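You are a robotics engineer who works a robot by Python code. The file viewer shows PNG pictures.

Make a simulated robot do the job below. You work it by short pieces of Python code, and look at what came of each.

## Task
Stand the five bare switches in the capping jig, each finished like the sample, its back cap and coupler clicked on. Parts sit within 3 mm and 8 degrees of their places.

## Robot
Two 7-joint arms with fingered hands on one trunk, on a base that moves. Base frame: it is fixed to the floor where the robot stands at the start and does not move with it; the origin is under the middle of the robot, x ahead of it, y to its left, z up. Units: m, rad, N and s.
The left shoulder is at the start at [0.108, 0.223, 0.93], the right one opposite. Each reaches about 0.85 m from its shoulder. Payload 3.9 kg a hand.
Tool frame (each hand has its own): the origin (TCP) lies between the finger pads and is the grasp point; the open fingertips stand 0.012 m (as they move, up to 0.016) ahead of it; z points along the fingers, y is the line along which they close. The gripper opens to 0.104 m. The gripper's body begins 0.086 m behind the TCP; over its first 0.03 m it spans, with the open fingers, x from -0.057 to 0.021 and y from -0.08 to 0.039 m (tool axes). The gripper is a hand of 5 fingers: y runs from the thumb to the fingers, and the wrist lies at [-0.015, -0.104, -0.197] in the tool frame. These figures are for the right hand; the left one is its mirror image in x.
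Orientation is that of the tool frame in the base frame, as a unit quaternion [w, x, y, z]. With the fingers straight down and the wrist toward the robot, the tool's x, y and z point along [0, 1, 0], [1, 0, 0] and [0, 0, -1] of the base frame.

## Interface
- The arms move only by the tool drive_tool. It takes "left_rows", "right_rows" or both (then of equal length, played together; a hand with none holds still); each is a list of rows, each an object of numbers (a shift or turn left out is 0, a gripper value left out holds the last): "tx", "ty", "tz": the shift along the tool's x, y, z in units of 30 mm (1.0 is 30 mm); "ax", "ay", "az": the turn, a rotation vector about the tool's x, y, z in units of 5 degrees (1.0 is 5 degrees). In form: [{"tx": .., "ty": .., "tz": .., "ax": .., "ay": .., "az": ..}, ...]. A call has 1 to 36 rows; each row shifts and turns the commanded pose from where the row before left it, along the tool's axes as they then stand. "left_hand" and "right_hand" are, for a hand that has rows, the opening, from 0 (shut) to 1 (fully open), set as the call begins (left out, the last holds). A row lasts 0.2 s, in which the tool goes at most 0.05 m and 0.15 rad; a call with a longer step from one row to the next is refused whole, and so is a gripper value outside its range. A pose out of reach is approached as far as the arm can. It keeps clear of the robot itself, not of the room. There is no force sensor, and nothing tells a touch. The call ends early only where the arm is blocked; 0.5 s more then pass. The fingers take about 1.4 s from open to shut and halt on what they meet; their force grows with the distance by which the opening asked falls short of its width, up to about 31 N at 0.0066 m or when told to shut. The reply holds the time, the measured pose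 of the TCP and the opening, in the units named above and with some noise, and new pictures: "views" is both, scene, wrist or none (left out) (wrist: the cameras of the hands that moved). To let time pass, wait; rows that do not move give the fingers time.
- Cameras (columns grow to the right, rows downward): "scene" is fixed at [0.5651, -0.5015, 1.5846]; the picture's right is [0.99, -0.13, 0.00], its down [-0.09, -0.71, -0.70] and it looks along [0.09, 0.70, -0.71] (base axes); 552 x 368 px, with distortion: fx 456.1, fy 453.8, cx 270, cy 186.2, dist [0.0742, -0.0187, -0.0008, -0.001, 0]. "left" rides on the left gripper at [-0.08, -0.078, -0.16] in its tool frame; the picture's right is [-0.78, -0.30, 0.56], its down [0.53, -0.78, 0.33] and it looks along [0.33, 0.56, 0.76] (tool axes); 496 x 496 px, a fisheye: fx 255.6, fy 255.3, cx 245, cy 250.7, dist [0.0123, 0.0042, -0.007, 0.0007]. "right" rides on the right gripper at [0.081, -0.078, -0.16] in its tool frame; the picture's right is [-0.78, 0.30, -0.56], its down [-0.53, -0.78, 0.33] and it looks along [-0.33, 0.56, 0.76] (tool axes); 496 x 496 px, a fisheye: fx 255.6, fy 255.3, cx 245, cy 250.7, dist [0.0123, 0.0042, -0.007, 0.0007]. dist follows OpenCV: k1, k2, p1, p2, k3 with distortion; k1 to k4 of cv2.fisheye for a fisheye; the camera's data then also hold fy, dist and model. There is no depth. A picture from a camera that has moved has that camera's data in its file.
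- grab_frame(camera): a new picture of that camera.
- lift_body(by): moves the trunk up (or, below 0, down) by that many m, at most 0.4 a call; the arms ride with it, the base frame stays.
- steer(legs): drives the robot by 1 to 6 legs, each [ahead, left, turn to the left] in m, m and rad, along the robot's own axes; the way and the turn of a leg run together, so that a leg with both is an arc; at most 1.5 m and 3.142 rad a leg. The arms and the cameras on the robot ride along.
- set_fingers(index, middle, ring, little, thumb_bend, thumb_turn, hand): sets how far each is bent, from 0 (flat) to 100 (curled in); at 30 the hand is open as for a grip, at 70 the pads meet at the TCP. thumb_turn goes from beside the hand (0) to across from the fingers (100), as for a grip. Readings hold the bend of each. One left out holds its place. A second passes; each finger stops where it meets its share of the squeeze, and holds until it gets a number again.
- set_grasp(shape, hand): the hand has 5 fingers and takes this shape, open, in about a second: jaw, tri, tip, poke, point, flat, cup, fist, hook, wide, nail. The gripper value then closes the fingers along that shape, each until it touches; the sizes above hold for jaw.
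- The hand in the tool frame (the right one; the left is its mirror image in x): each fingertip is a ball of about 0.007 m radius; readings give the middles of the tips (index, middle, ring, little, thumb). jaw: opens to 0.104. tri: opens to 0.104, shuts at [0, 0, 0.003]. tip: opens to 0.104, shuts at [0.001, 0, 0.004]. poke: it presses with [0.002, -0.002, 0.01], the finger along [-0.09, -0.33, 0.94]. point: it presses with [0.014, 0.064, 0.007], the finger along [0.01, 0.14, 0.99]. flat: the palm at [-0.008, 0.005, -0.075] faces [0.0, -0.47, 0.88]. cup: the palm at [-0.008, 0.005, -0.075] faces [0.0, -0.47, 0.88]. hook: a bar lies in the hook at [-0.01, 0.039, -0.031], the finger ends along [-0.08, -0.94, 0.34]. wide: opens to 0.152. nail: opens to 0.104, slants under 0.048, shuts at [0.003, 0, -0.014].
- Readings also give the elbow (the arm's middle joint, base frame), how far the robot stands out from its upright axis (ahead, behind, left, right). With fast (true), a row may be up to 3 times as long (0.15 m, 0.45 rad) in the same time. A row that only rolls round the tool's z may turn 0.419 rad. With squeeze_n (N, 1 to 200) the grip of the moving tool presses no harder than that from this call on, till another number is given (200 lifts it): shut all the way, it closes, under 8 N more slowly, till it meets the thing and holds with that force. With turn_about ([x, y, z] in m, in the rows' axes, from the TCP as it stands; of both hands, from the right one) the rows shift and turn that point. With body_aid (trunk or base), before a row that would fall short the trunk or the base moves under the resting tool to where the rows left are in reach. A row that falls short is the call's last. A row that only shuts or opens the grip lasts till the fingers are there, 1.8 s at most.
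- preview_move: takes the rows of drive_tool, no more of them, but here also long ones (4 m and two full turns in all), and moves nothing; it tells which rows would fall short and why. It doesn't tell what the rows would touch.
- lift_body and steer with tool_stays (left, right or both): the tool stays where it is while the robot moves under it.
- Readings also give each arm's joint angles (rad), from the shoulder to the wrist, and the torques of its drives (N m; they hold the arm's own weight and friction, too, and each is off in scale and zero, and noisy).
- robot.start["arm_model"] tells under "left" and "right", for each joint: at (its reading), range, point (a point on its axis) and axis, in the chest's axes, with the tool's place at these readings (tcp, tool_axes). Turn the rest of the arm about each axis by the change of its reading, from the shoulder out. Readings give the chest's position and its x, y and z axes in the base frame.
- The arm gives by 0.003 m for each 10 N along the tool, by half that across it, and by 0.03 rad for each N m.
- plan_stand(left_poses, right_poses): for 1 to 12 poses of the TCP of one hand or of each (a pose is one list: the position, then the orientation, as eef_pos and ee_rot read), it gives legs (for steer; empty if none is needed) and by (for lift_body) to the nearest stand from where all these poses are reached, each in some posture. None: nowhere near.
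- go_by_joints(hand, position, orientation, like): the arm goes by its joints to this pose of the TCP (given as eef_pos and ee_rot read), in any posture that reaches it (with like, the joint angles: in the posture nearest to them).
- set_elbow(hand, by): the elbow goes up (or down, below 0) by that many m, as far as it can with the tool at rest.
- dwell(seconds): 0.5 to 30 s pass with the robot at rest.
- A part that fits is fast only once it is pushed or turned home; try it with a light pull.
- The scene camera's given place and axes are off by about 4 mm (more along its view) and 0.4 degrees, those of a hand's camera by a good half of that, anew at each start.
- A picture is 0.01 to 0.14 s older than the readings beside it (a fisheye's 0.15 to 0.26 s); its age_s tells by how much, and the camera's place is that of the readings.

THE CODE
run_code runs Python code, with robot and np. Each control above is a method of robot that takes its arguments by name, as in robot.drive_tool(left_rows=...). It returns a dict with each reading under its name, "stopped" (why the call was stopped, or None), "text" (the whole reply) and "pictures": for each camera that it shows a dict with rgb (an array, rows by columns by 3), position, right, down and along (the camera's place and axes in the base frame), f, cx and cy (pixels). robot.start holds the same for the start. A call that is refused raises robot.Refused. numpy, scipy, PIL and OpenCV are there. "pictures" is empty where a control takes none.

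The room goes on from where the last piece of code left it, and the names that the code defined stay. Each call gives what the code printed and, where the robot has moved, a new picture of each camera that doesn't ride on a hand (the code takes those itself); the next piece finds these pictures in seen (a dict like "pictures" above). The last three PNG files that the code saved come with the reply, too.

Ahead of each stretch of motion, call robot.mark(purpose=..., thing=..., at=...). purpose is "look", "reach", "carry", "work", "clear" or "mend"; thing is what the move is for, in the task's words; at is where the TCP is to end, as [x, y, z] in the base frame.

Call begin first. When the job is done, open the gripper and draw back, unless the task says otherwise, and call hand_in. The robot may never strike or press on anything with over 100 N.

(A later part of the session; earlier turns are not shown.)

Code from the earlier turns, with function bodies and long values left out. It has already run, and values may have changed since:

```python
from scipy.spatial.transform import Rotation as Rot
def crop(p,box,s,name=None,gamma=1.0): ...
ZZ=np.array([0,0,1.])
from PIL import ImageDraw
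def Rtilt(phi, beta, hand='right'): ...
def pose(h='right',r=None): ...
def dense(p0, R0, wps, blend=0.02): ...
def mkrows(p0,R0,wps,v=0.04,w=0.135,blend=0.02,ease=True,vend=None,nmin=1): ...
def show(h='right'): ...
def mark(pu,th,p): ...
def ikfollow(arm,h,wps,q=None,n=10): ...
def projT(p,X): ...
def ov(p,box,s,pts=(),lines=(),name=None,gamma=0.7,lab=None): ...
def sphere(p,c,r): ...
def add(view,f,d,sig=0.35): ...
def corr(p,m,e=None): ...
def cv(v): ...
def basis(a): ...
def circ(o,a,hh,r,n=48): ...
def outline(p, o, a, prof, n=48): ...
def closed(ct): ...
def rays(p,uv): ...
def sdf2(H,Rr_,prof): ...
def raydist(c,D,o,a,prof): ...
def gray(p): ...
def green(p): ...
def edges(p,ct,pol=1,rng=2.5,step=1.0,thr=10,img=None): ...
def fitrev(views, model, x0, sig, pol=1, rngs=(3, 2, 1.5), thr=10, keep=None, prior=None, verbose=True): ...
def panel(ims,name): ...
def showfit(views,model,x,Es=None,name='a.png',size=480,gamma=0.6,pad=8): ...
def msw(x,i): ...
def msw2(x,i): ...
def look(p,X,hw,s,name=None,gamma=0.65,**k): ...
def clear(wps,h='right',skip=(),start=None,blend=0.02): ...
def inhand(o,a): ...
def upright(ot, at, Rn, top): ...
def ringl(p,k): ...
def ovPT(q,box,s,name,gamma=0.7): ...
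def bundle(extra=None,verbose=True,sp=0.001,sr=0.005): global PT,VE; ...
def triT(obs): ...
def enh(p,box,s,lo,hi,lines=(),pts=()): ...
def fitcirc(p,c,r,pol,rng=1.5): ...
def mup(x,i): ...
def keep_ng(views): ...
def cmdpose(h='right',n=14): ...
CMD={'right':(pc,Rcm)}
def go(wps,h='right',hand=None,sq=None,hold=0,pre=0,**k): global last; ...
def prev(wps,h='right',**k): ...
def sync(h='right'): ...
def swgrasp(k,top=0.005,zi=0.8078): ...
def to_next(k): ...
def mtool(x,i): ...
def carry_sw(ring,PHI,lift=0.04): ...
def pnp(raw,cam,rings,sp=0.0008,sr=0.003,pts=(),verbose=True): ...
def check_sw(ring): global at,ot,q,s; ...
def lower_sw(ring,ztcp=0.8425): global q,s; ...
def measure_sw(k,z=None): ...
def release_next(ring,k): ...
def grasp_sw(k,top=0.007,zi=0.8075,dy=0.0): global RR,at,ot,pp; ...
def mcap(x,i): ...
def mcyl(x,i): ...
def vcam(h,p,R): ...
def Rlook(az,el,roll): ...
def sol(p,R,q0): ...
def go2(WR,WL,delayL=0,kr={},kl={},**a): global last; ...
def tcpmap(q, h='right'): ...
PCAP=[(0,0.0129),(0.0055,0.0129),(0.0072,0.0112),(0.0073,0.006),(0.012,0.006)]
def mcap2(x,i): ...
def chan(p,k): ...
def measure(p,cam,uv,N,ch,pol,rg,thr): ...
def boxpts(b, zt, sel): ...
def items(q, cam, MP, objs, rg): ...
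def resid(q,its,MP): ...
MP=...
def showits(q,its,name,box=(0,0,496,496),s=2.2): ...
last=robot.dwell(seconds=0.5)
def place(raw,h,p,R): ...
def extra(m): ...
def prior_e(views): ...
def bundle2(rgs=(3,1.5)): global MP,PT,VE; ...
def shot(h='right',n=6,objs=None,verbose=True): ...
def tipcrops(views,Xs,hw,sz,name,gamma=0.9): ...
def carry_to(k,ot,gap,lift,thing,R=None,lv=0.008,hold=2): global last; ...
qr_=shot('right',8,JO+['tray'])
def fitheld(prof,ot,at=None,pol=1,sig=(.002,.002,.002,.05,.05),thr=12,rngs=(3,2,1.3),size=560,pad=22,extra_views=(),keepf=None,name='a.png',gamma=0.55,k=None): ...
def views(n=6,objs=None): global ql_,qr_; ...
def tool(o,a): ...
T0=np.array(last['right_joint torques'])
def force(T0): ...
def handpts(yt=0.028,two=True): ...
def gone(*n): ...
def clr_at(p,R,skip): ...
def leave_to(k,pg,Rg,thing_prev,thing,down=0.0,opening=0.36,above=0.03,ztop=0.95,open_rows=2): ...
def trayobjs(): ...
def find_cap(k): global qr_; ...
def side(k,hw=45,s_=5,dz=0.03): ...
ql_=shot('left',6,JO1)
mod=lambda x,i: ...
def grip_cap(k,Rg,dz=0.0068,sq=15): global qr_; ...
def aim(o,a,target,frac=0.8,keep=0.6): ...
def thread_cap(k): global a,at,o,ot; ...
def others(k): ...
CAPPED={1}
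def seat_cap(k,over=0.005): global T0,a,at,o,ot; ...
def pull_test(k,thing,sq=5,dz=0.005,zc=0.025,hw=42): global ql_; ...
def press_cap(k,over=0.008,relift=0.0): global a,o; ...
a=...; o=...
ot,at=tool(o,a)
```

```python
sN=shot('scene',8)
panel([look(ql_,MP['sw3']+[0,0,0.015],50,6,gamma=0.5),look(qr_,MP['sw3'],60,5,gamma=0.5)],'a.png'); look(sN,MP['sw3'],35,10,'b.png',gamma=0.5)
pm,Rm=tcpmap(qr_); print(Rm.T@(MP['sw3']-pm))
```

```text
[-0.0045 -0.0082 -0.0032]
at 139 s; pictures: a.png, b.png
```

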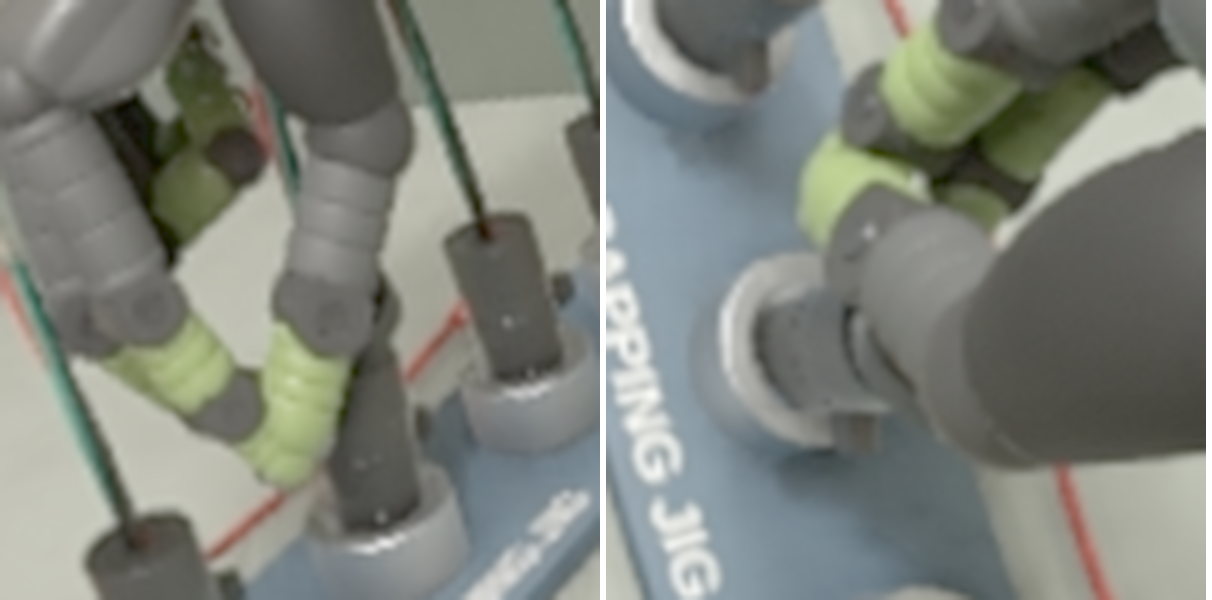

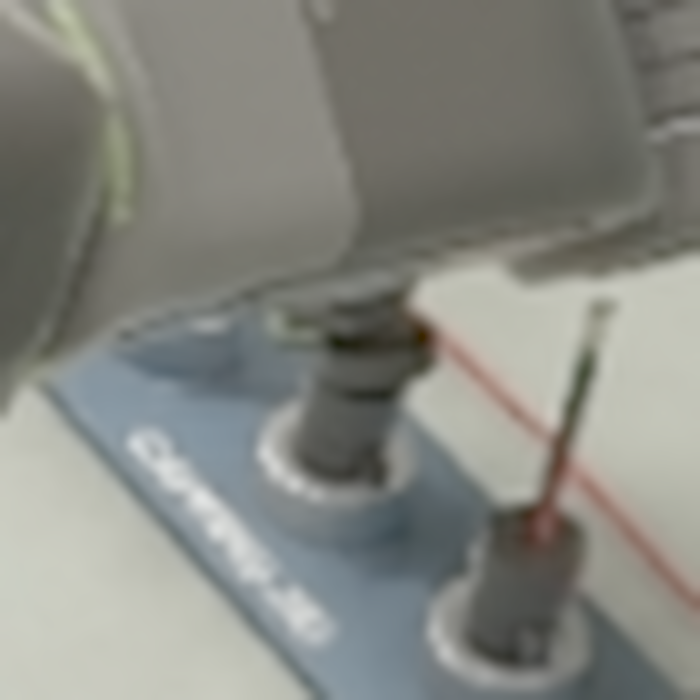

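```python
pp,RR=pose(); pc,Rc_=CMD['right']; p=pp+RR[:,0]*0.007+RR[:,1]*0.006
mark('mend','back cap',p); go([(p,Rc_)],v=0.006,hold=2); print('F',force(T0),last['right_fingertips'])
views(objs=others(3)); sN=shot('scene',8)
panel([look(ql_,MP['sw3']+[0,0,0.015],50,5,gamma=0.5),look(qr_,MP['sw3'],60,4.2,gamma=0.5),look(sN,MP['sw3'],30,8,gamma=0.5)],'a.png')
pm,Rm=tcpmap(qr_); print(Rm.T@(MP['sw3']-pm),Rm.T@(MP['sw2']-pm))
```

```text
right t 140.5 stopped None p [ 0.9132 -0.1144  0.8539] w 0.0001 q [1.344, 0.794, -1.765, 0.986, -0.805, 0.744, 2.075]
   rows 6 err mm [ 3.6 -0.4  0.6] deg [ 0.28 -0.21 -0.03]
F [ 1.7  1.1 -0.8] [[0.0096, 0.0019, 0.0046], [-0.0104, -0.005, 0.0], [-0.0248, -0.0034, -0.065], [-0.037, -0.0062, -0.0701], [0.0025, 0.0052, -0.0022]]
pnp right [-1.2  0.6 -0.8 -1.  -1.6  1. ] n 148 med 0.17
pnp left [-0.2 -0.1 -0.4  1.2  1.5 -1.8] n 163 med 0.13
[-0.0079 -0.0146 -0.0024] [0.0324 0.0322 0.0031]
at 140 s; pictures: scene, a.png
```

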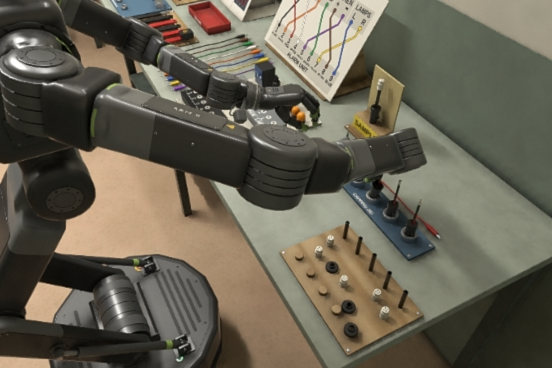

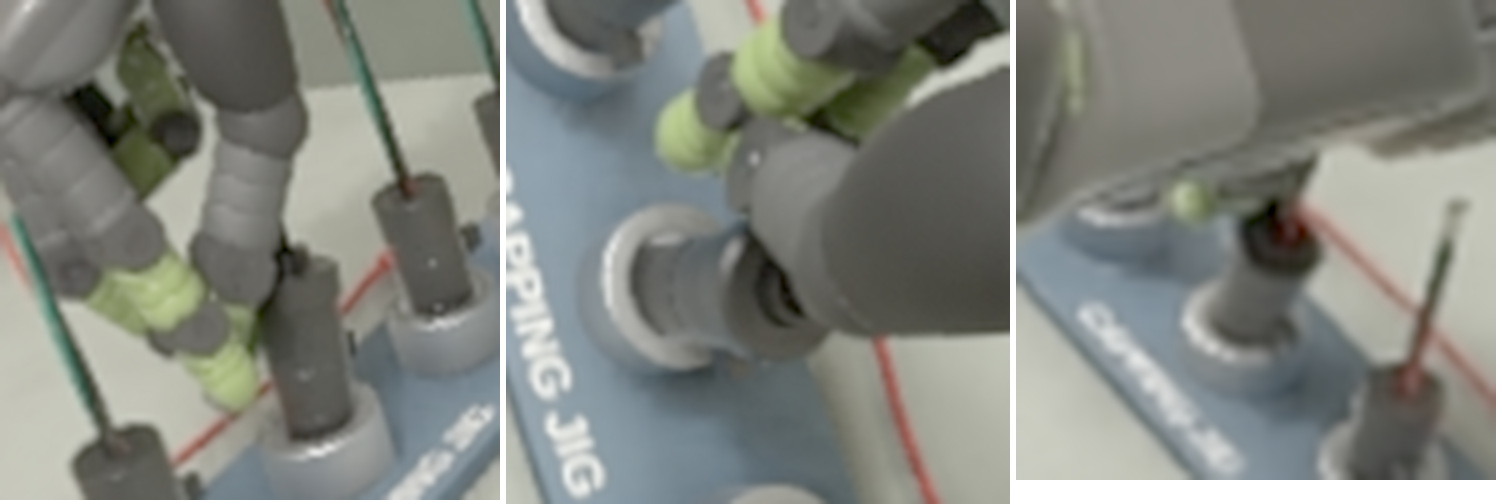

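```python
pp,RR=pose(); pc,Rc_=CMD['right']; p1=pp+RR[:,0]*0.007+RR[:,1]*0.002+[0,0,0.003]; p2=p1+[0,0,0.025]-RR[:,1]*0.003
mark('mend','back cap',p2); go([(p1,Rc_),(p2,Rc_)],v=0.008,blend=0.002,hold=2,hand=0.06,sq=8); print(last['right_fingertips'])
views(objs=others(3)); sN=shot('scene',8)
panel([look(ql_,MP['sw3']+[0,0,0.025],55,4.5,gamma=0.5),look(qr_,MP['sw3']+[0,0,0.02],60,4.2,gamma=0.5),look(sN,MP['sw3'],30,8,gamma=0.5)],'a.png')
pm,Rm=tcpmap(qr_); print(Rm.T@(MP['sw3']-pm),Rm.T@(MP['sw2']-pm))
```

```text
right t 141.9 stopped None p [ 0.908  -0.1121  0.8828] w 0.0074 q [1.419, 0.831, -1.796, 1.068, -0.843, 0.752, 2.159]
   rows 7 err mm [ 0.8 -1.4  0.5] deg [ 0.2   0.1  -0.01]
[[0.0092, 0.0102, 0.0035], [-0.0098, 0.0103, 0.0039], [-0.0249, -0.0069, -0.0549], [-0.0356, -0.0079, -0.0619], [-0.0009, -0.0121, 0.0026]]
pnp right [ 0.  -1.   0.3  1.4  0.6 -1.4] n 150 med 0.14
pnp left [-0.4 -0.1 -0.5  0.5  0.5 -1.9] n 165 med 0.13
[-0.0146 -0.0175  0.0269] [0.0255 0.0294 0.0323]
at 142 s; pictures: scene, a.png
```

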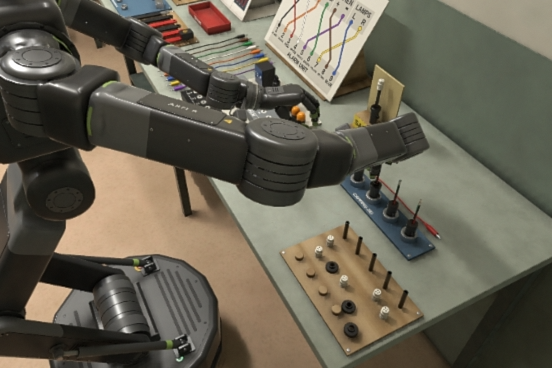

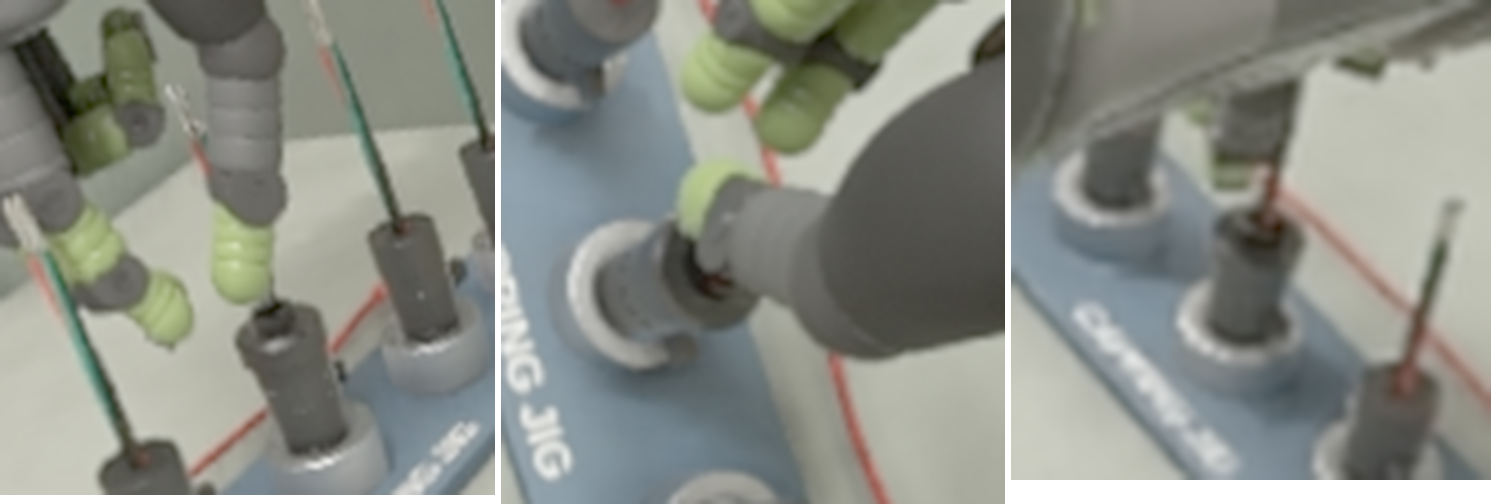

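```python
pc,Rc_=CMD['right']; R=Rtilt(140,0); d=MP['sw3']-pm; d[2]=0
p1=pc+R[:,1]*(R[:,1]@d)+R[:,0]*0.001; p2=np.r_[MP['sw3'][:2]+R[:2,1]*0.001-[0.001,0],0.874]
mark('mend','back cap',p2); go([(p1,R),(p2,R)],v=0.007,blend=0.002,hold=2,hand=0.36); print(last['right_fingertips'])
views(objs=others(3)); pm,Rm=tcpmap(qr_)
o,a=fitheld(PCAP,Rm.T@(MP['sw3']-[0,0,0.002]-pm),None,pad=40,size=560,sig=(.002,.002,.003,.08,.08),keepf=lambda i,E,X,H:H>0.001); print('cap-switch',((o-MP['sw3'])*1000).round(1))
```

```text
right t 143.6 stopped None p [ 0.9082 -0.1314  0.8745] w 0.0371 q [1.438, 0.84, -1.84, 1.079, -0.911, 0.724, 2.178]
   rows 8 err mm [ 0.5 -0.9  0.5] deg [ 0.31  0.08 -0.13]
[[0.009, 0.026, 0.0037], [-0.0094, 0.0259, 0.0035], [-0.0249, -0.0069, -0.0549], [-0.0356, -0.0079, -0.0619], [-0.0002, -0.0263, 0.0025]]
pnp right [-0.1 -0.3  0.3  2.  -0.  -1.3] n 149 med 0.11
pnp left [-0.3 -0.  -0.2  0.   0.2 -1.8] n 163 med 0.14
fit [ 0.908  -0.1304  0.8511 -0.0143 -0.012 ] sd [ 0.14  0.07  0.17 24.84 18.14] n [52, 34] med 0.13
in tool [ 0.0005 -0.0001  0.0233] [ 0.0077 -0.0141 -0.9999] tilt deg [-0.8 -0.7] 
cap-switch [-0.1  0.9 -3.3]
at 144 s; pictures: scene, a.png
```

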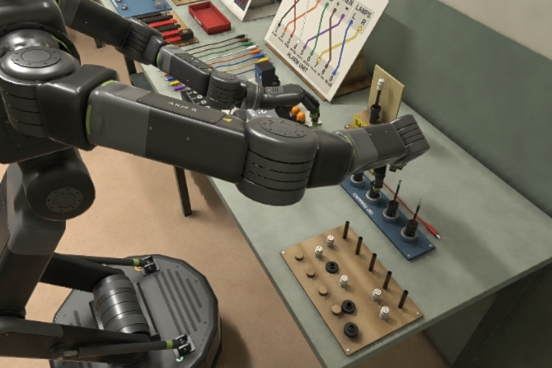

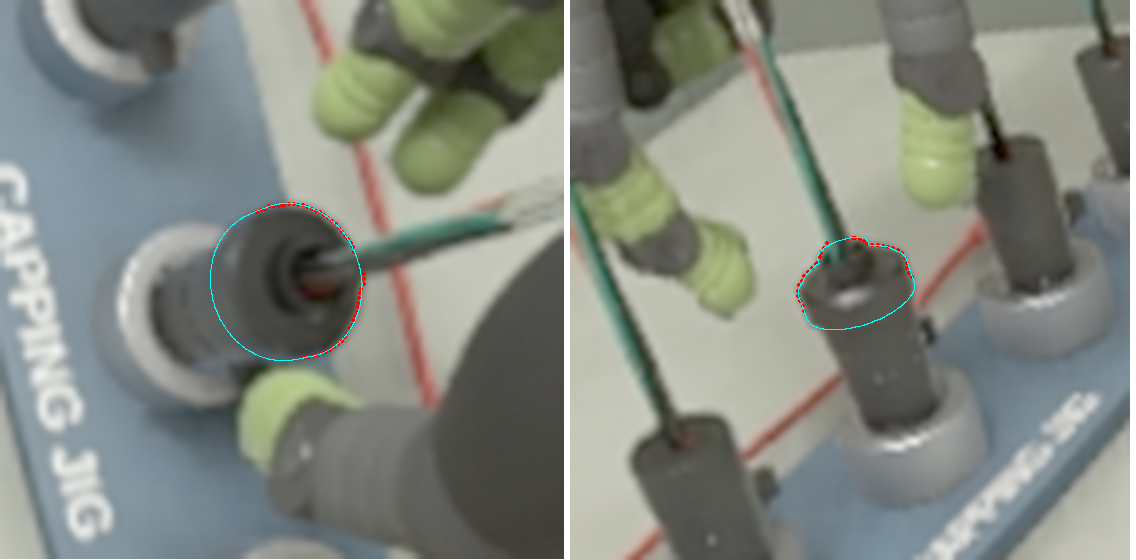

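```python
pc,Rc_=CMD['right']; p=np.r_[o[:2]+Rc_[:2,1]*0.001-(pm-pc)[:2],0.8585]
mark('mend','back cap',p); go([(p,Rc_)],v=0.008,vend=0.004); go([],hand=0.0,sq=18,hold=3); print(last['right_fingertips']); T0=np.array(last['right_joint torques'])
views(objs=others(3)); pm,Rm=tcpmap(qr_); ot=Rm.T@(o-pm)
o,a=fitheld(PCAP,ot,None,pad=30,size=450,sig=(.002,.002,.003,.03,.03),keepf=lambda i,E,X,H:H>0.001); print('cap-switch',((o-MP['sw3'])*1000).round(1))
```

```text
right t 144.8 stopped None p [ 0.9092 -0.1305  0.8595] w 0.0371 q [1.4, 0.82, -1.827, 1.044, -0.895, 0.712, 2.145]
   rows 4 err mm [ 1.4 -1.1  1. ] deg [ 0.31  0.08 -0.13]
right t 146.5 stopped None p [ 0.9093 -0.1304  0.8596] w 0.0189 q [1.4, 0.82, -1.827, 1.044, -0.897, 0.71, 2.145]
   rows 3 err mm [ 1.4 -1.   1.1] deg [ 0.31  0.08 -0.13]
[[0.0088, 0.0154, 0.0049], [-0.0102, 0.0142, 0.004], [-0.0242, -0.0065, -0.0594], [-0.0357, -0.0064, -0.0658], [0.0, -0.0171, 0.0033]]
pnp right [-0.8 -0.3  0.7  1.9  0.2 -1.6] n 152 med 0.18
pnp left [-0.4 -0.  -0.4  0.4  0.4 -1.9] n 163 med 0.13
fit [ 0.9094 -0.1286  0.852   0.0014  0.0343] sd [ 0.2   0.1   0.24 19.67 15.37] n [22, 13] med 0.1
in tool [0.0004 0.0008 0.0068] [ 0.0251  0.0315 -0.9992] tilt deg [0.1 2. ] 
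cap-switch [ 1.4  2.7 -2.3]
at 147 s; pictures: scene, a.png
```

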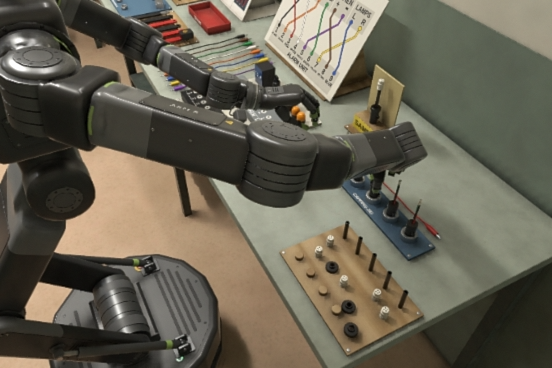

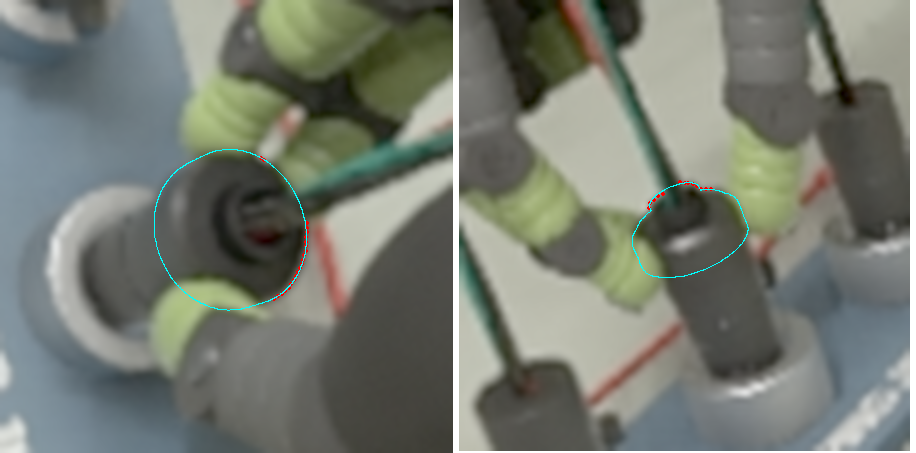

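```python
MP['sw3'][:2]+=[0,0.0007]; ot,at=tool(o,a)
pc,Rc_=CMD['right']; p=pc+np.r_[(MP['sw3']-o)[:2]*0.8,0]; pp,RR=pose()
mark('work','back cap',p-[0,0,0.002]); go([(p-[0,0,0.001],Rc_),(np.r_[p[:2],pp[2]-0.002-0.0075],Rc_)],v=0.003,blend=0.0,hold=2); print('F',force(T0),last['right_fingertips'])
views(objs=others(3)); o,a=fitheld(PCAP,ot+[0,0,-0.002],None,pad=30,size=450,sig=(.002,.002,.003,.03,.03),keepf=lambda i,E,X,H:H>0.001); print('cap-switch',((o-MP['sw3'])*1000).round(1))
```

```text
right t 148.1 stopped None p [ 0.9079 -0.1316  0.8554] w 0.0189 q [1.388, 0.82, -1.82, 1.037, -0.89, 0.707, 2.129]
   rows 7 err mm [ 1.2 -0.7  5.3] deg [ 0.5  -0.29 -0.13]
F [-1.  -0.4  8.6] [[0.0095, 0.0142, 0.0035], [-0.01, 0.014, 0.0031], [-0.0246, -0.0029, -0.0658], [-0.0372, -0.0056, -0.0707], [0.0, -0.0171, 0.0033]]
pnp right [ 0.1 -0.4 -0.2  1.3  0.7 -1.9] n 154 med 0.13
pnp left [-0.5  0.1 -0.4  0.5  0.9 -2.2] n 159 med 0.15
fit [ 0.9083 -0.1305  0.8505 -0.0245  0.0172] sd [ 0.22  0.1   0.24 21.31 19.07] n [24, 15] med 0.11
in tool [0.0003 0.0005 0.0054] [ 0.0303  0.008  -0.9995] tilt deg [-1.4  1. ] 
cap-switch [ 0.2  0.1 -3.8]
at 148 s; pictures: scene, a.png
```

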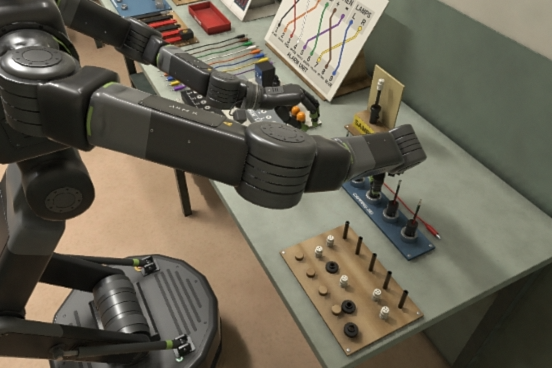

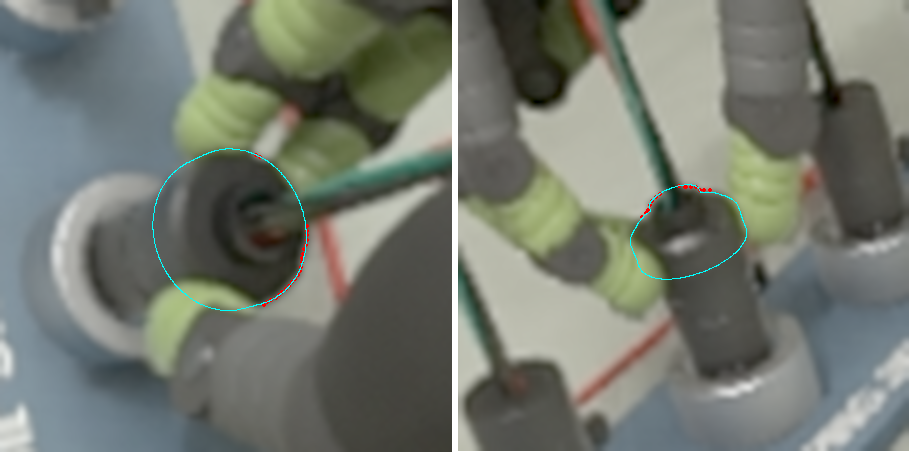

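```python
pc,Rc_=CMD['right']; go([(pc-[0,0,0.003],Rc_)],nmin=2,hold=2); print('F',force(T0),last['right_fingertips'])
views(objs=others(3)); o,a=fitheld(PCAP,ot+[0,0,-0.002],None,pad=30,size=450,sig=(.002,.002,.003,.03,.03),keepf=lambda i,E,X,H:H>0.001); print('cap-switch',((o-MP['sw3'])*1000).round(1))
assert last['right_gripper_width']>0.012
pull_test(3,'back cap',dz=0.008)
```

```text
right t 149.0 stopped None p [ 0.9085 -0.1306  0.8538] w 0.0189 q [1.381, 0.817, -1.817, 1.028, -0.887, 0.707, 2.122]
   rows 4 err mm [1.8 0.4 6.7] deg [ 0.34 -0.33 -0.26]
F [-1.9 -0.8 12.1] [[0.0095, 0.0142, 0.0035], [-0.01, 0.014, 0.0031], [-0.0246, -0.0029, -0.0658], [-0.0372, -0.0056, -0.0707], [0.0, -0.0182, 0.0028]]
pnp right [ 0.2  0.6 -0.4  1.1  0.1 -1.9] n 156 med 0.18
pnp left [-0.6  0.5  0.5 -1.3 -1.1  0. ] n 158 med 0.12
fit [ 0.908  -0.1305  0.8499 -0.0212  0.0187] sd [ 0.18  0.11  0.2  16.82 16.4 ] n [24, 16] med 0.13
in tool [0.0007 0.0001 0.0042] [ 0.0268  0.0092 -0.9996] tilt deg [-1.2  1.1] 
cap-switch [ 0.   0.1 -4.4]
right t 150.9 stopped None p [ 0.9085 -0.1313  0.8617] w 0.0181 q [1.407, 0.831, -1.829, 1.059, -0.902, 0.712, 2.152]
   rows 7 err mm [ 1.8 -0.4 -0.1] deg [ 0.41  0.03 -0.13]
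pnp left [ 0.6  0.2  1.1 -1.9 -0.  -0.1] n 159 med 0.14
at 151 s; pictures: scene, a.png, b.png
```

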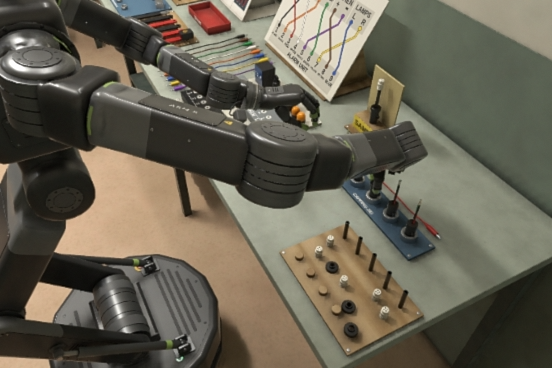

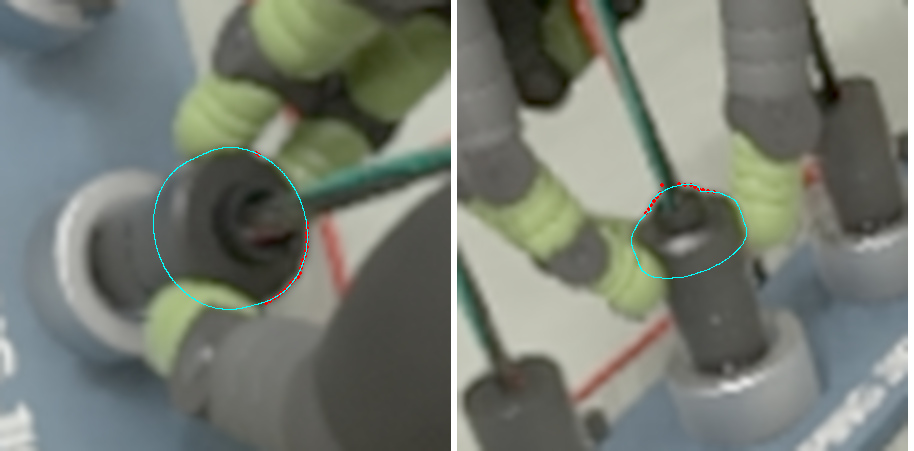

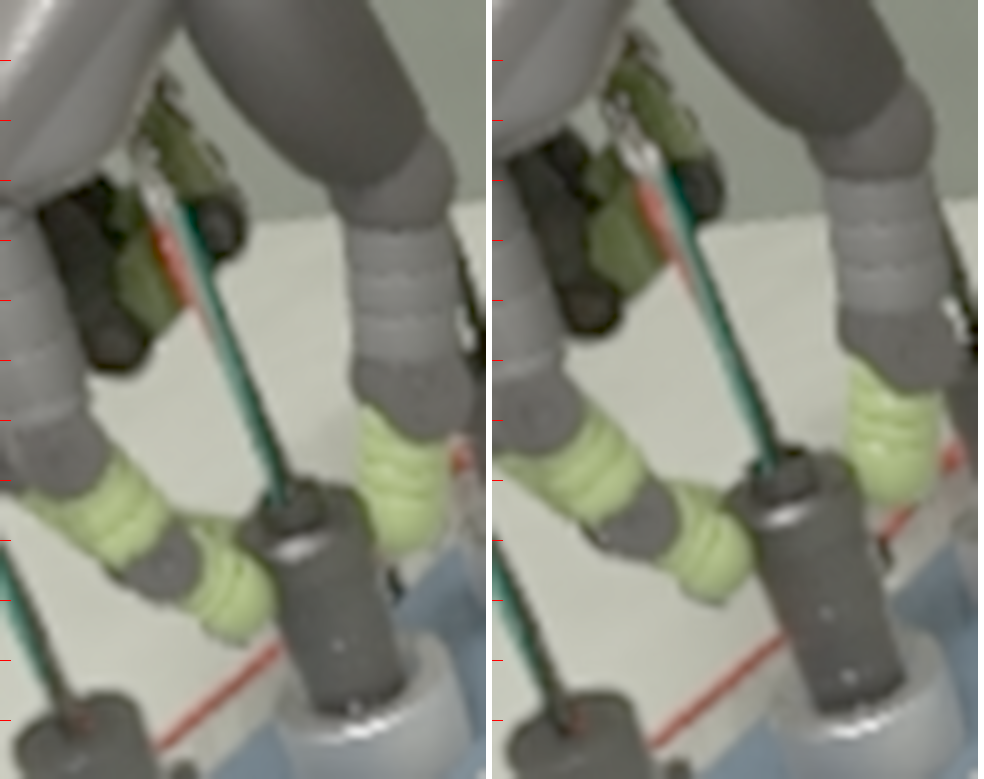

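```python
CAPPED.add(3); JO=others(0)
Rg=Rtilt(110,0); pg=MP['cap5']+[0,0,0.0075]; HP=handpts(0.025); print(clr_at(pg,Rg,('cap5','col5','peg5')))
leave_to(3,pg,Rg,'back cap','back cap',down=0.0055,opening=0.35)
x,im=find_cap(5); ql_=shot('left',6,JO)
def cap_height(k):
    global sN
    sN=shot('scene',6); vs=[ql_,sN]
    xc,Es=fitrev(vs,mod,[*MP['sw%d'%k][:2],0.8503,0,0],[.002,.002,.002,.01,.01],thr=12,keep=lambda i,E,X,H:H>0.001); print('cap on',k,((xc[:3]-MP['sw%d'%k])*1000).round(1))
    return showfit([ql_],mod,xc,Es,None,size=400,pad=25)[0]
panel([im,cap_height(3)],'a.png')
```

```text
{'cap4': 4, 'table': 6, 'col4': 10, 'peg4': 19, 'co5': 20}
right t 151.7 stopped None p [ 0.9073 -0.1326  0.8575] w 0.0178 q [1.395, 0.826, -1.824, 1.047, -0.897, 0.709, 2.142]
   rows 2 err mm [ 0.6 -1.6  1.2] deg [ 0.41  0.03 -0.13]
{'w3': 10, 'col5': 22, 'cap5': 22, 'col4': 25, 'w4': 25}
14 ['every row is in reach']
right t 153.4 stopped None p [ 0.9074 -0.1323  0.8574] w 0.0348 q [1.395, 0.826, -1.824, 1.047, -0.897, 0.709, 2.142]
   rows 2 err mm [ 0.7 -1.4  1.1] deg [ 0.41  0.03 -0.13]
right t 157.7 stopped None p [ 0.6752 -0.3768  0.8499] w 0.0345 q [1.583, 1.665, -2.124, 1.522, -0.925, 0.51, 2.19]
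   rows 18 err mm [0.2 0.2 1.8] deg [ 0.16  0.16 -0.14]
pnp right [ 0.5  0.3 -0.7 -1.7  0.2  0.7] n 468 med 0.18
map-cmd [-0.4 -0.5  2.4]
fit [ 0.6747 -0.3772  0.8107] sd [0.1  0.07 0.15] n [81] med 0.16
was [ 0.675  -0.377   0.8106]
pnp left [-0.8  0.2  0.3 -0.4 -0.3 -0.6] n 165 med 0.18
fit [ 0.9072 -0.131   0.85   -0.0015  0.0028] sd [0.19 0.17 0.15 9.29 9.07] n [36, 20] med 0.08
cap on 3 [-0.8 -0.5 -4.3]
at 158 s; pictures: scene, a.png
```

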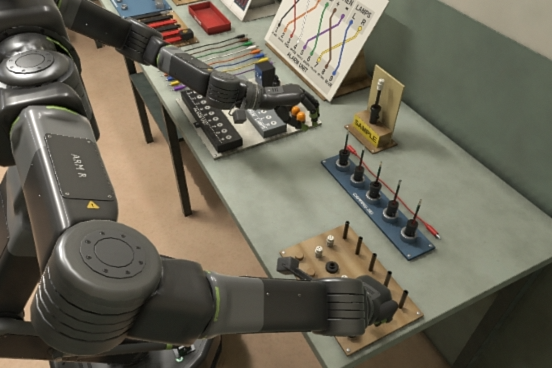

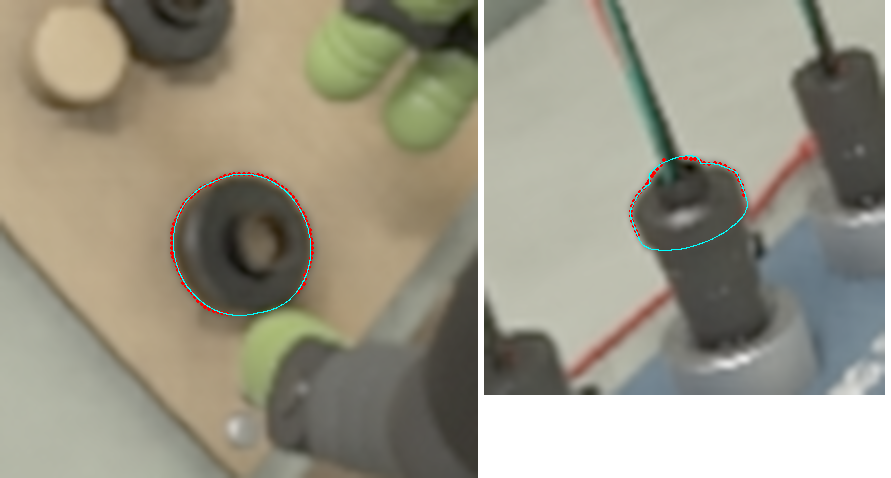

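```python
ot=grip_cap(5,Rg,dz=0.0063,sq=16)
assert 0.012<last['right_gripper_width']<0.022
ot=ot*[0.7,0.7,1]+[-0.0003,-0.0002,-0.0008]
carry_to(5,ot,0.004,0.016,'back cap')
views(); o,a=fitheld(PCAP,ot,[0,0.04,-1],k=5,sig=(.002,.002,.002,.03,.03)); print('map-cmd',((tcpmap(qr_)[0]-CMD['right'][0])*1000).round(1))
```

```text
right t 159.2 stopped None p [ 0.6769 -0.3767  0.8188] w 0.0347 q [1.545, 1.593, -2.213, 1.459, -0.696, 0.422, 1.993]
   rows 5 err mm [1.5 0.1 1.9] deg [ 0.16  0.   -0.14]
right t 160.3 stopped None p [ 0.6753 -0.3783  0.8178] w 0.0106 q [1.545, 1.593, -2.211, 1.457, -0.707, 0.429, 2.004]
   rows 3 err mm [-0.2 -1.5  0.9] deg [ 0.08  0.08 -0.29]
[[0.0088, 0.0115, 0.0051], [-0.0091, 0.0124, 0.0044], [-0.0248, -0.0074, -0.0555], [-0.0363, -0.0073, -0.0624], [-0.0005, -0.0229, 0.0036]]
pnp right [ 1.3 -1.7 -1.6 -3.2 -3.6 -0.1] n 462 med 0.19
fit [ 0.6716 -0.3783  0.8121] sd [0.28 0.19 0.54] n [58] med 0.13
in tool [ 0.0005 -0.0035  0.0077]
Traceback (most recent call last):
  File "code105", line 3, in <module>
    assert 0.012<last['right_gripper_width']<0.022
           ^^^^^^^^^^^^^^^^^^^^^^^^^^^^^^^^^^^^^^^
AssertionError
at 160 s; pictures: scene, b.png
```

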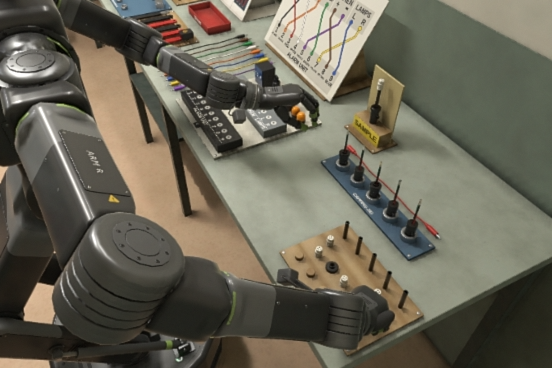

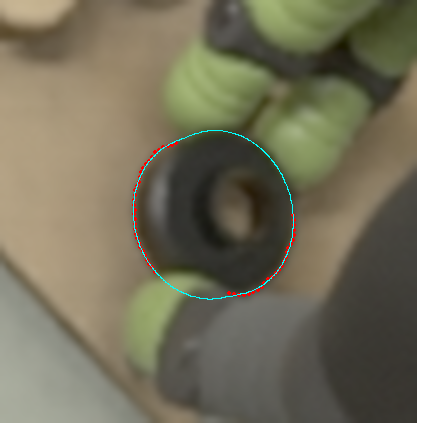

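```python
ot=np.array([0.0,-0.003,0.0072])
carry_to(5,ot,0.004,0.016,'back cap')
views(); o,a=fitheld(PCAP,ot,[0,0.04,-1],k=5,sig=(.002,.002,.002,.03,.03)); print('map-cmd',((tcpmap(qr_)[0]-CMD['right'][0])*1000).round(1))
```

```text
{'cap4': 12, 'w5': 13, 'col4': 14, 'peg5': 15, 'table': 21}
12 ['every row is in reach']
right t 164.6 stopped None p [ 0.9102 -0.253   0.9379] w 0.0114 q [1.522, 0.929, -1.803, 0.834, -0.806, 0.983, 2.007]
err [1.1 0.  0.3] [[0.0093, 0.0113, 0.0044], [-0.0088, 0.0133, 0.0039], [-0.0258, -0.0041, -0.0658], [-0.0371, -0.0063, -0.0694], [-0.0001, -0.0201, 0.0036]]
pnp right [ 0.8  0.3 -0.2  0.4  1.1  1.4] n 235 med 0.2
pnp left [-0.7 -0.2  0.1  1.3 -0.3 -1.7] n 166 med 0.15
fit [ 0.9101 -0.2552  0.9306 -0.0178 -0.0102] sd [ 0.16  0.09  0.2   9.81 13.8 ] n [52, 21] med 0.15
in tool [-0.0007 -0.0016  0.0078] [ 0.0102 -0.0154 -0.9998] tilt deg [-1.  -0.6] ('to tip mm', array([ 3.1, -0.1,  4.2]))
map-cmd [ 1.7 -0.5  0.8]
at 165 s; pictures: scene, a.png
```

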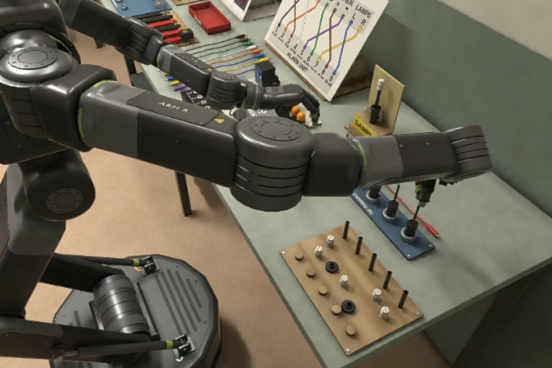

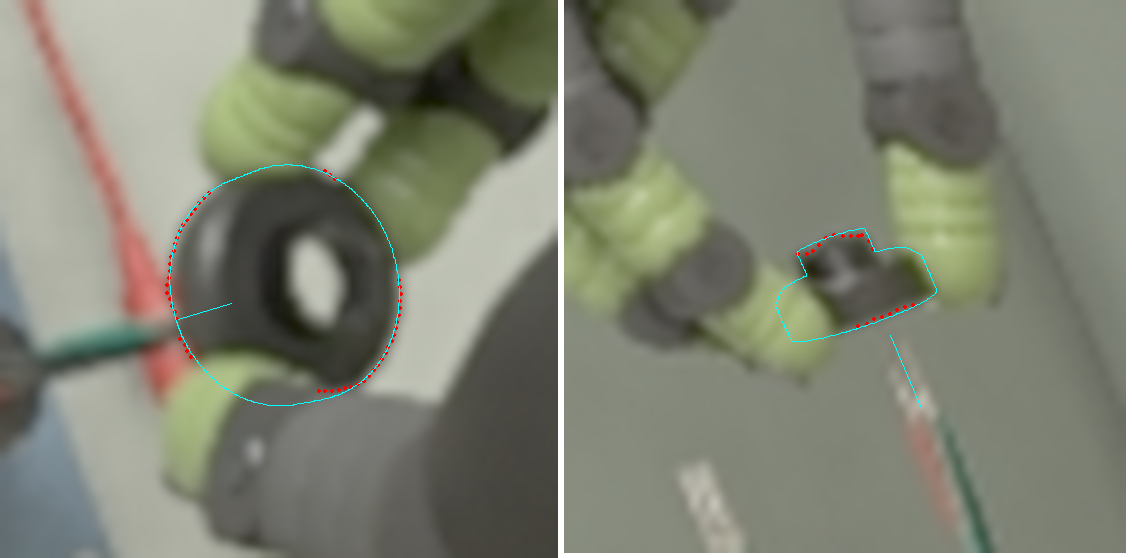

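```python
EB=np.array([0.0014,0.0,0.0005])
def aim(o,a,target,frac=0.8,keep=0.5):
    pm,Rm=tcpmap(qr_); pc,Rc_=CMD['right']; dR=Rot.from_rotvec(np.cross(a,ZZ)*frac).as_matrix()
    return np.array(target)-dR@(o-pm)-keep*(pm-pc)-(1-keep)*EB,dR@Rc_
thread_cap(5)
```

```text
right t 166.4 stopped None p [ 0.9078 -0.2543  0.9126] w 0.0114 q [1.47, 0.911, -1.798, 0.803, -0.792, 0.967, 1.977]
   rows 9 err mm [ 1.6 -1.1  1. ] deg [0.48 0.27 0.31]
pnp right [-0.2 -0.3 -0.4 -2.  -1.   2.6] n 223 med 0.19
pnp left [-0.7 -0.2  0.1  1.  -0.5 -1.5] n 167 med 0.15
fit [ 0.9067 -0.2559  0.9045 -0.0359 -0.0135] sd [ 0.16  0.08  0.21 15.35 17.63] n [51, 17] med 0.09
in tool [-0.0009 -0.0014  0.0082] [ 0.031  -0.0493 -0.9983] tilt deg [-2.1 -0.8] ('to tip mm', array([ -0.3,  -0.8, -21.9]))
map-cmd [ 1.  -1.1  1.1]
at 166 s; pictures: scene, a.png
```

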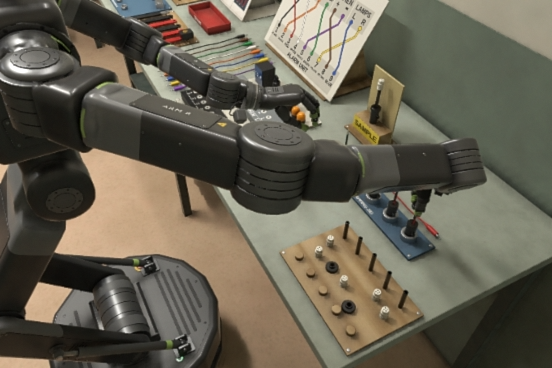

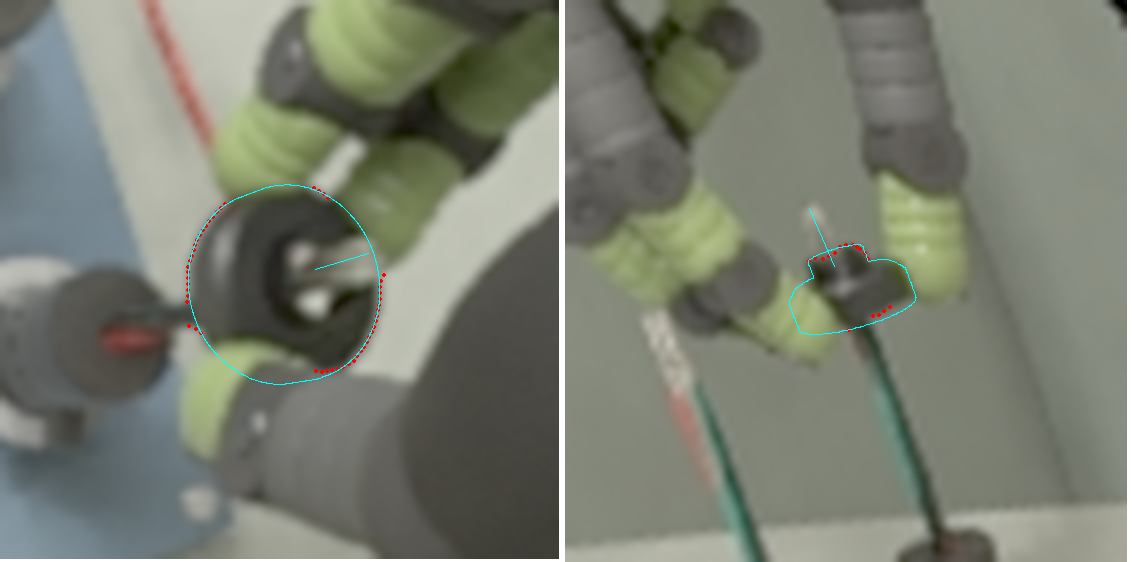

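```python
def seat_cap(k,over=0.0095):
    global o,a,ot,at,T0
    ot,at=tool(o,a); p,R=aim(o,a,MP['sw%d'%k]+[0,0,0.002],0.5)
    mark('carry','back cap',p); go([(p,R)],v=0.014,vend=0.005,hold=2,hand=0.0,sq=18); T0=np.array(last['right_joint torques'])
    views(4,objs=others(k)); pm,Rm=tcpmap(qr_); o=pm+Rm@ot; d=MP['sw%d'%k]-o; print('to switch',(-d*1000).round(1))
    assert np.abs(d[:2]).max()<0.003
    pc,Rc_=CMD['right']; p=pc+d*[0.6,0.6,0]; zseat=pm[2]+d[2]-0.0043
    mark('work','back cap',np.r_[p[:2],zseat])
    go([(p-[0,0,0.001],Rc_),(np.r_[p[:2],zseat-over],Rc_)],v=0.003,blend=0.0005,hold=2); print('F',force(T0),last['right_fingertips'])
    views(objs=others(k)); o,a=fitheld(PCAP,ot+[0,0,-0.0025],[0,0.0,-1],pad=30,size=450,sig=(.002,.002,.003,.03,.03),keepf=lambda i,E,X,H:H>0.001); print('cap-switch',((o-MP['sw%d'%k])*1000).round(1))
    return pose()[0][2]-CMD['right'][0][2]
d_=seat_cap(5)
if d_>0.006 and last['right_gripper_width']>0.007: pull_test(5,'back cap',dz=0.008,hw=32)
```

```text
right t 168.1 stopped None p [ 0.9074 -0.2539  0.8636] w 0.0109 q [1.36, 0.841, -1.768, 0.691, -0.756, 0.939, 1.897]
   rows 8 err mm [ 0.9 -0.5 -0.2] deg [ 0.15 -0.17  0.17]
pnp right [ 0.  -0.3  0.6  4.5 -0.6 -0.5] n 144 med 0.13
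pnp left [-0.5 -0.3  0.   1.1 -0.6 -1.3] n 147 med 0.14
to switch [0.5 1.2 0.7]
right t 170.0 stopped None p [ 0.9087 -0.2546  0.8546] w 0.0115 q [1.33, 0.819, -1.752, 0.642, -0.737, 0.944, 1.862]
   rows 9 err mm [ 2.6 -0.5  5.8] deg [ 0.28 -0.39  0.17]
F [-0.1  0.1 10.4] [[0.0088, 0.0114, 0.004], [-0.0095, 0.0116, 0.0025], [-0.0258, -0.0041, -0.0658], [-0.0371, -0.0063, -0.0694], [-0.0001, -0.0201, 0.0036]]
pnp right [-0.2 -0.4  0.   2.3 -1.   1.5] n 145 med 0.13
pnp left [-0.6 -0.3 -0.   0.8 -0.8 -1.9] n 148 med 0.16
fit [ 0.9065 -0.2554  0.8496  0.0294  0.0785] sd [ 0.25  0.11  0.31 23.65 20.02] n [27, 10] med 0.21
in tool [ 0.0001 -0.0025  0.005 ] [ 0.0475  0.053  -0.9975] tilt deg [1.7 4.5] 
cap-switch [-0.4  0.2 -4.8]
at 170 s; pictures: scene, a.png
```

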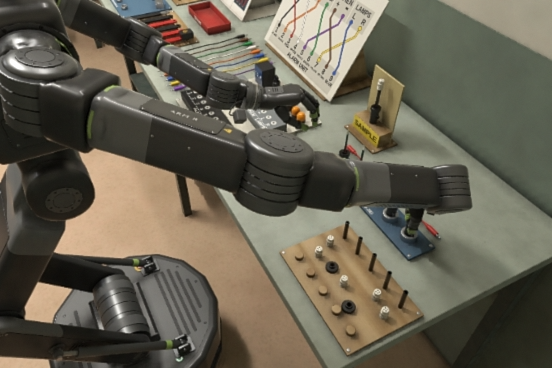

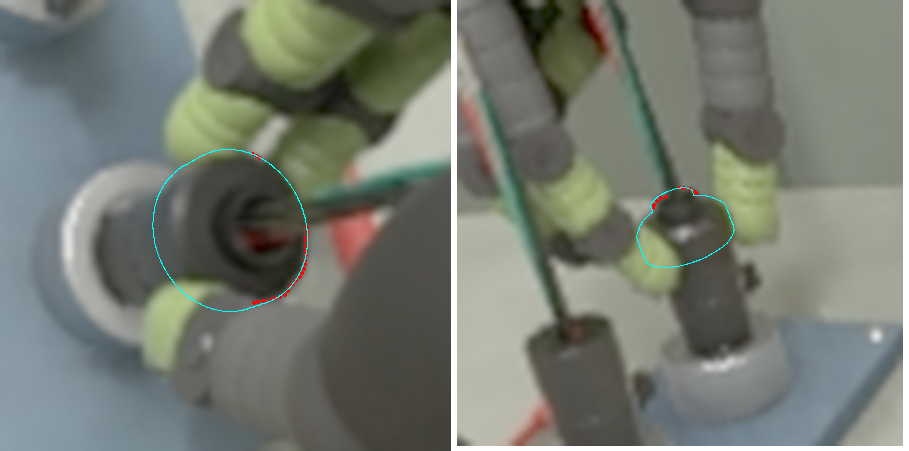

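```python
pc,Rc_=CMD['right']; go([(pc-[0,0,0.002],Rc_)],nmin=1,hold=1); print('F',force(T0),last['right_fingertips'])
ql_=shot('left',5,others(5)); pull_test(5,'back cap',dz=0.009,hw=32)
```

```text
right t 170.5 stopped None p [ 0.9086 -0.2544  0.8541] w 0.0115 q [1.328, 0.819, -1.751, 0.642, -0.735, 0.942, 1.859]
   rows 2 err mm [ 2.5 -0.2  7.3] deg [ 0.32 -0.55  0.06]
F [ 0.8  0.3 14.2] [[0.0088, 0.0114, 0.004], [-0.0095, 0.0116, 0.0025], [-0.0258, -0.0041, -0.0658], [-0.0371, -0.0063, -0.0694], [-0.0001, -0.0201, 0.0036]]
pnp left [-0.2  0.3  0.2 -2.  -0.9 -0.4] n 146 med 0.13
right t 172.2 stopped None p [ 0.9066 -0.2556  0.8653] w 0.0122 q [1.358, 0.845, -1.763, 0.691, -0.757, 0.941, 1.894]
   rows 8 err mm [ 0.5 -1.4  2.2] deg [ 0.09 -0.27  0.17]
pnp left [-0.3  0.3  0.5 -1.  -1.5 -0.6] n 146 med 0.13
at 172 s; pictures: scene, b.png
```

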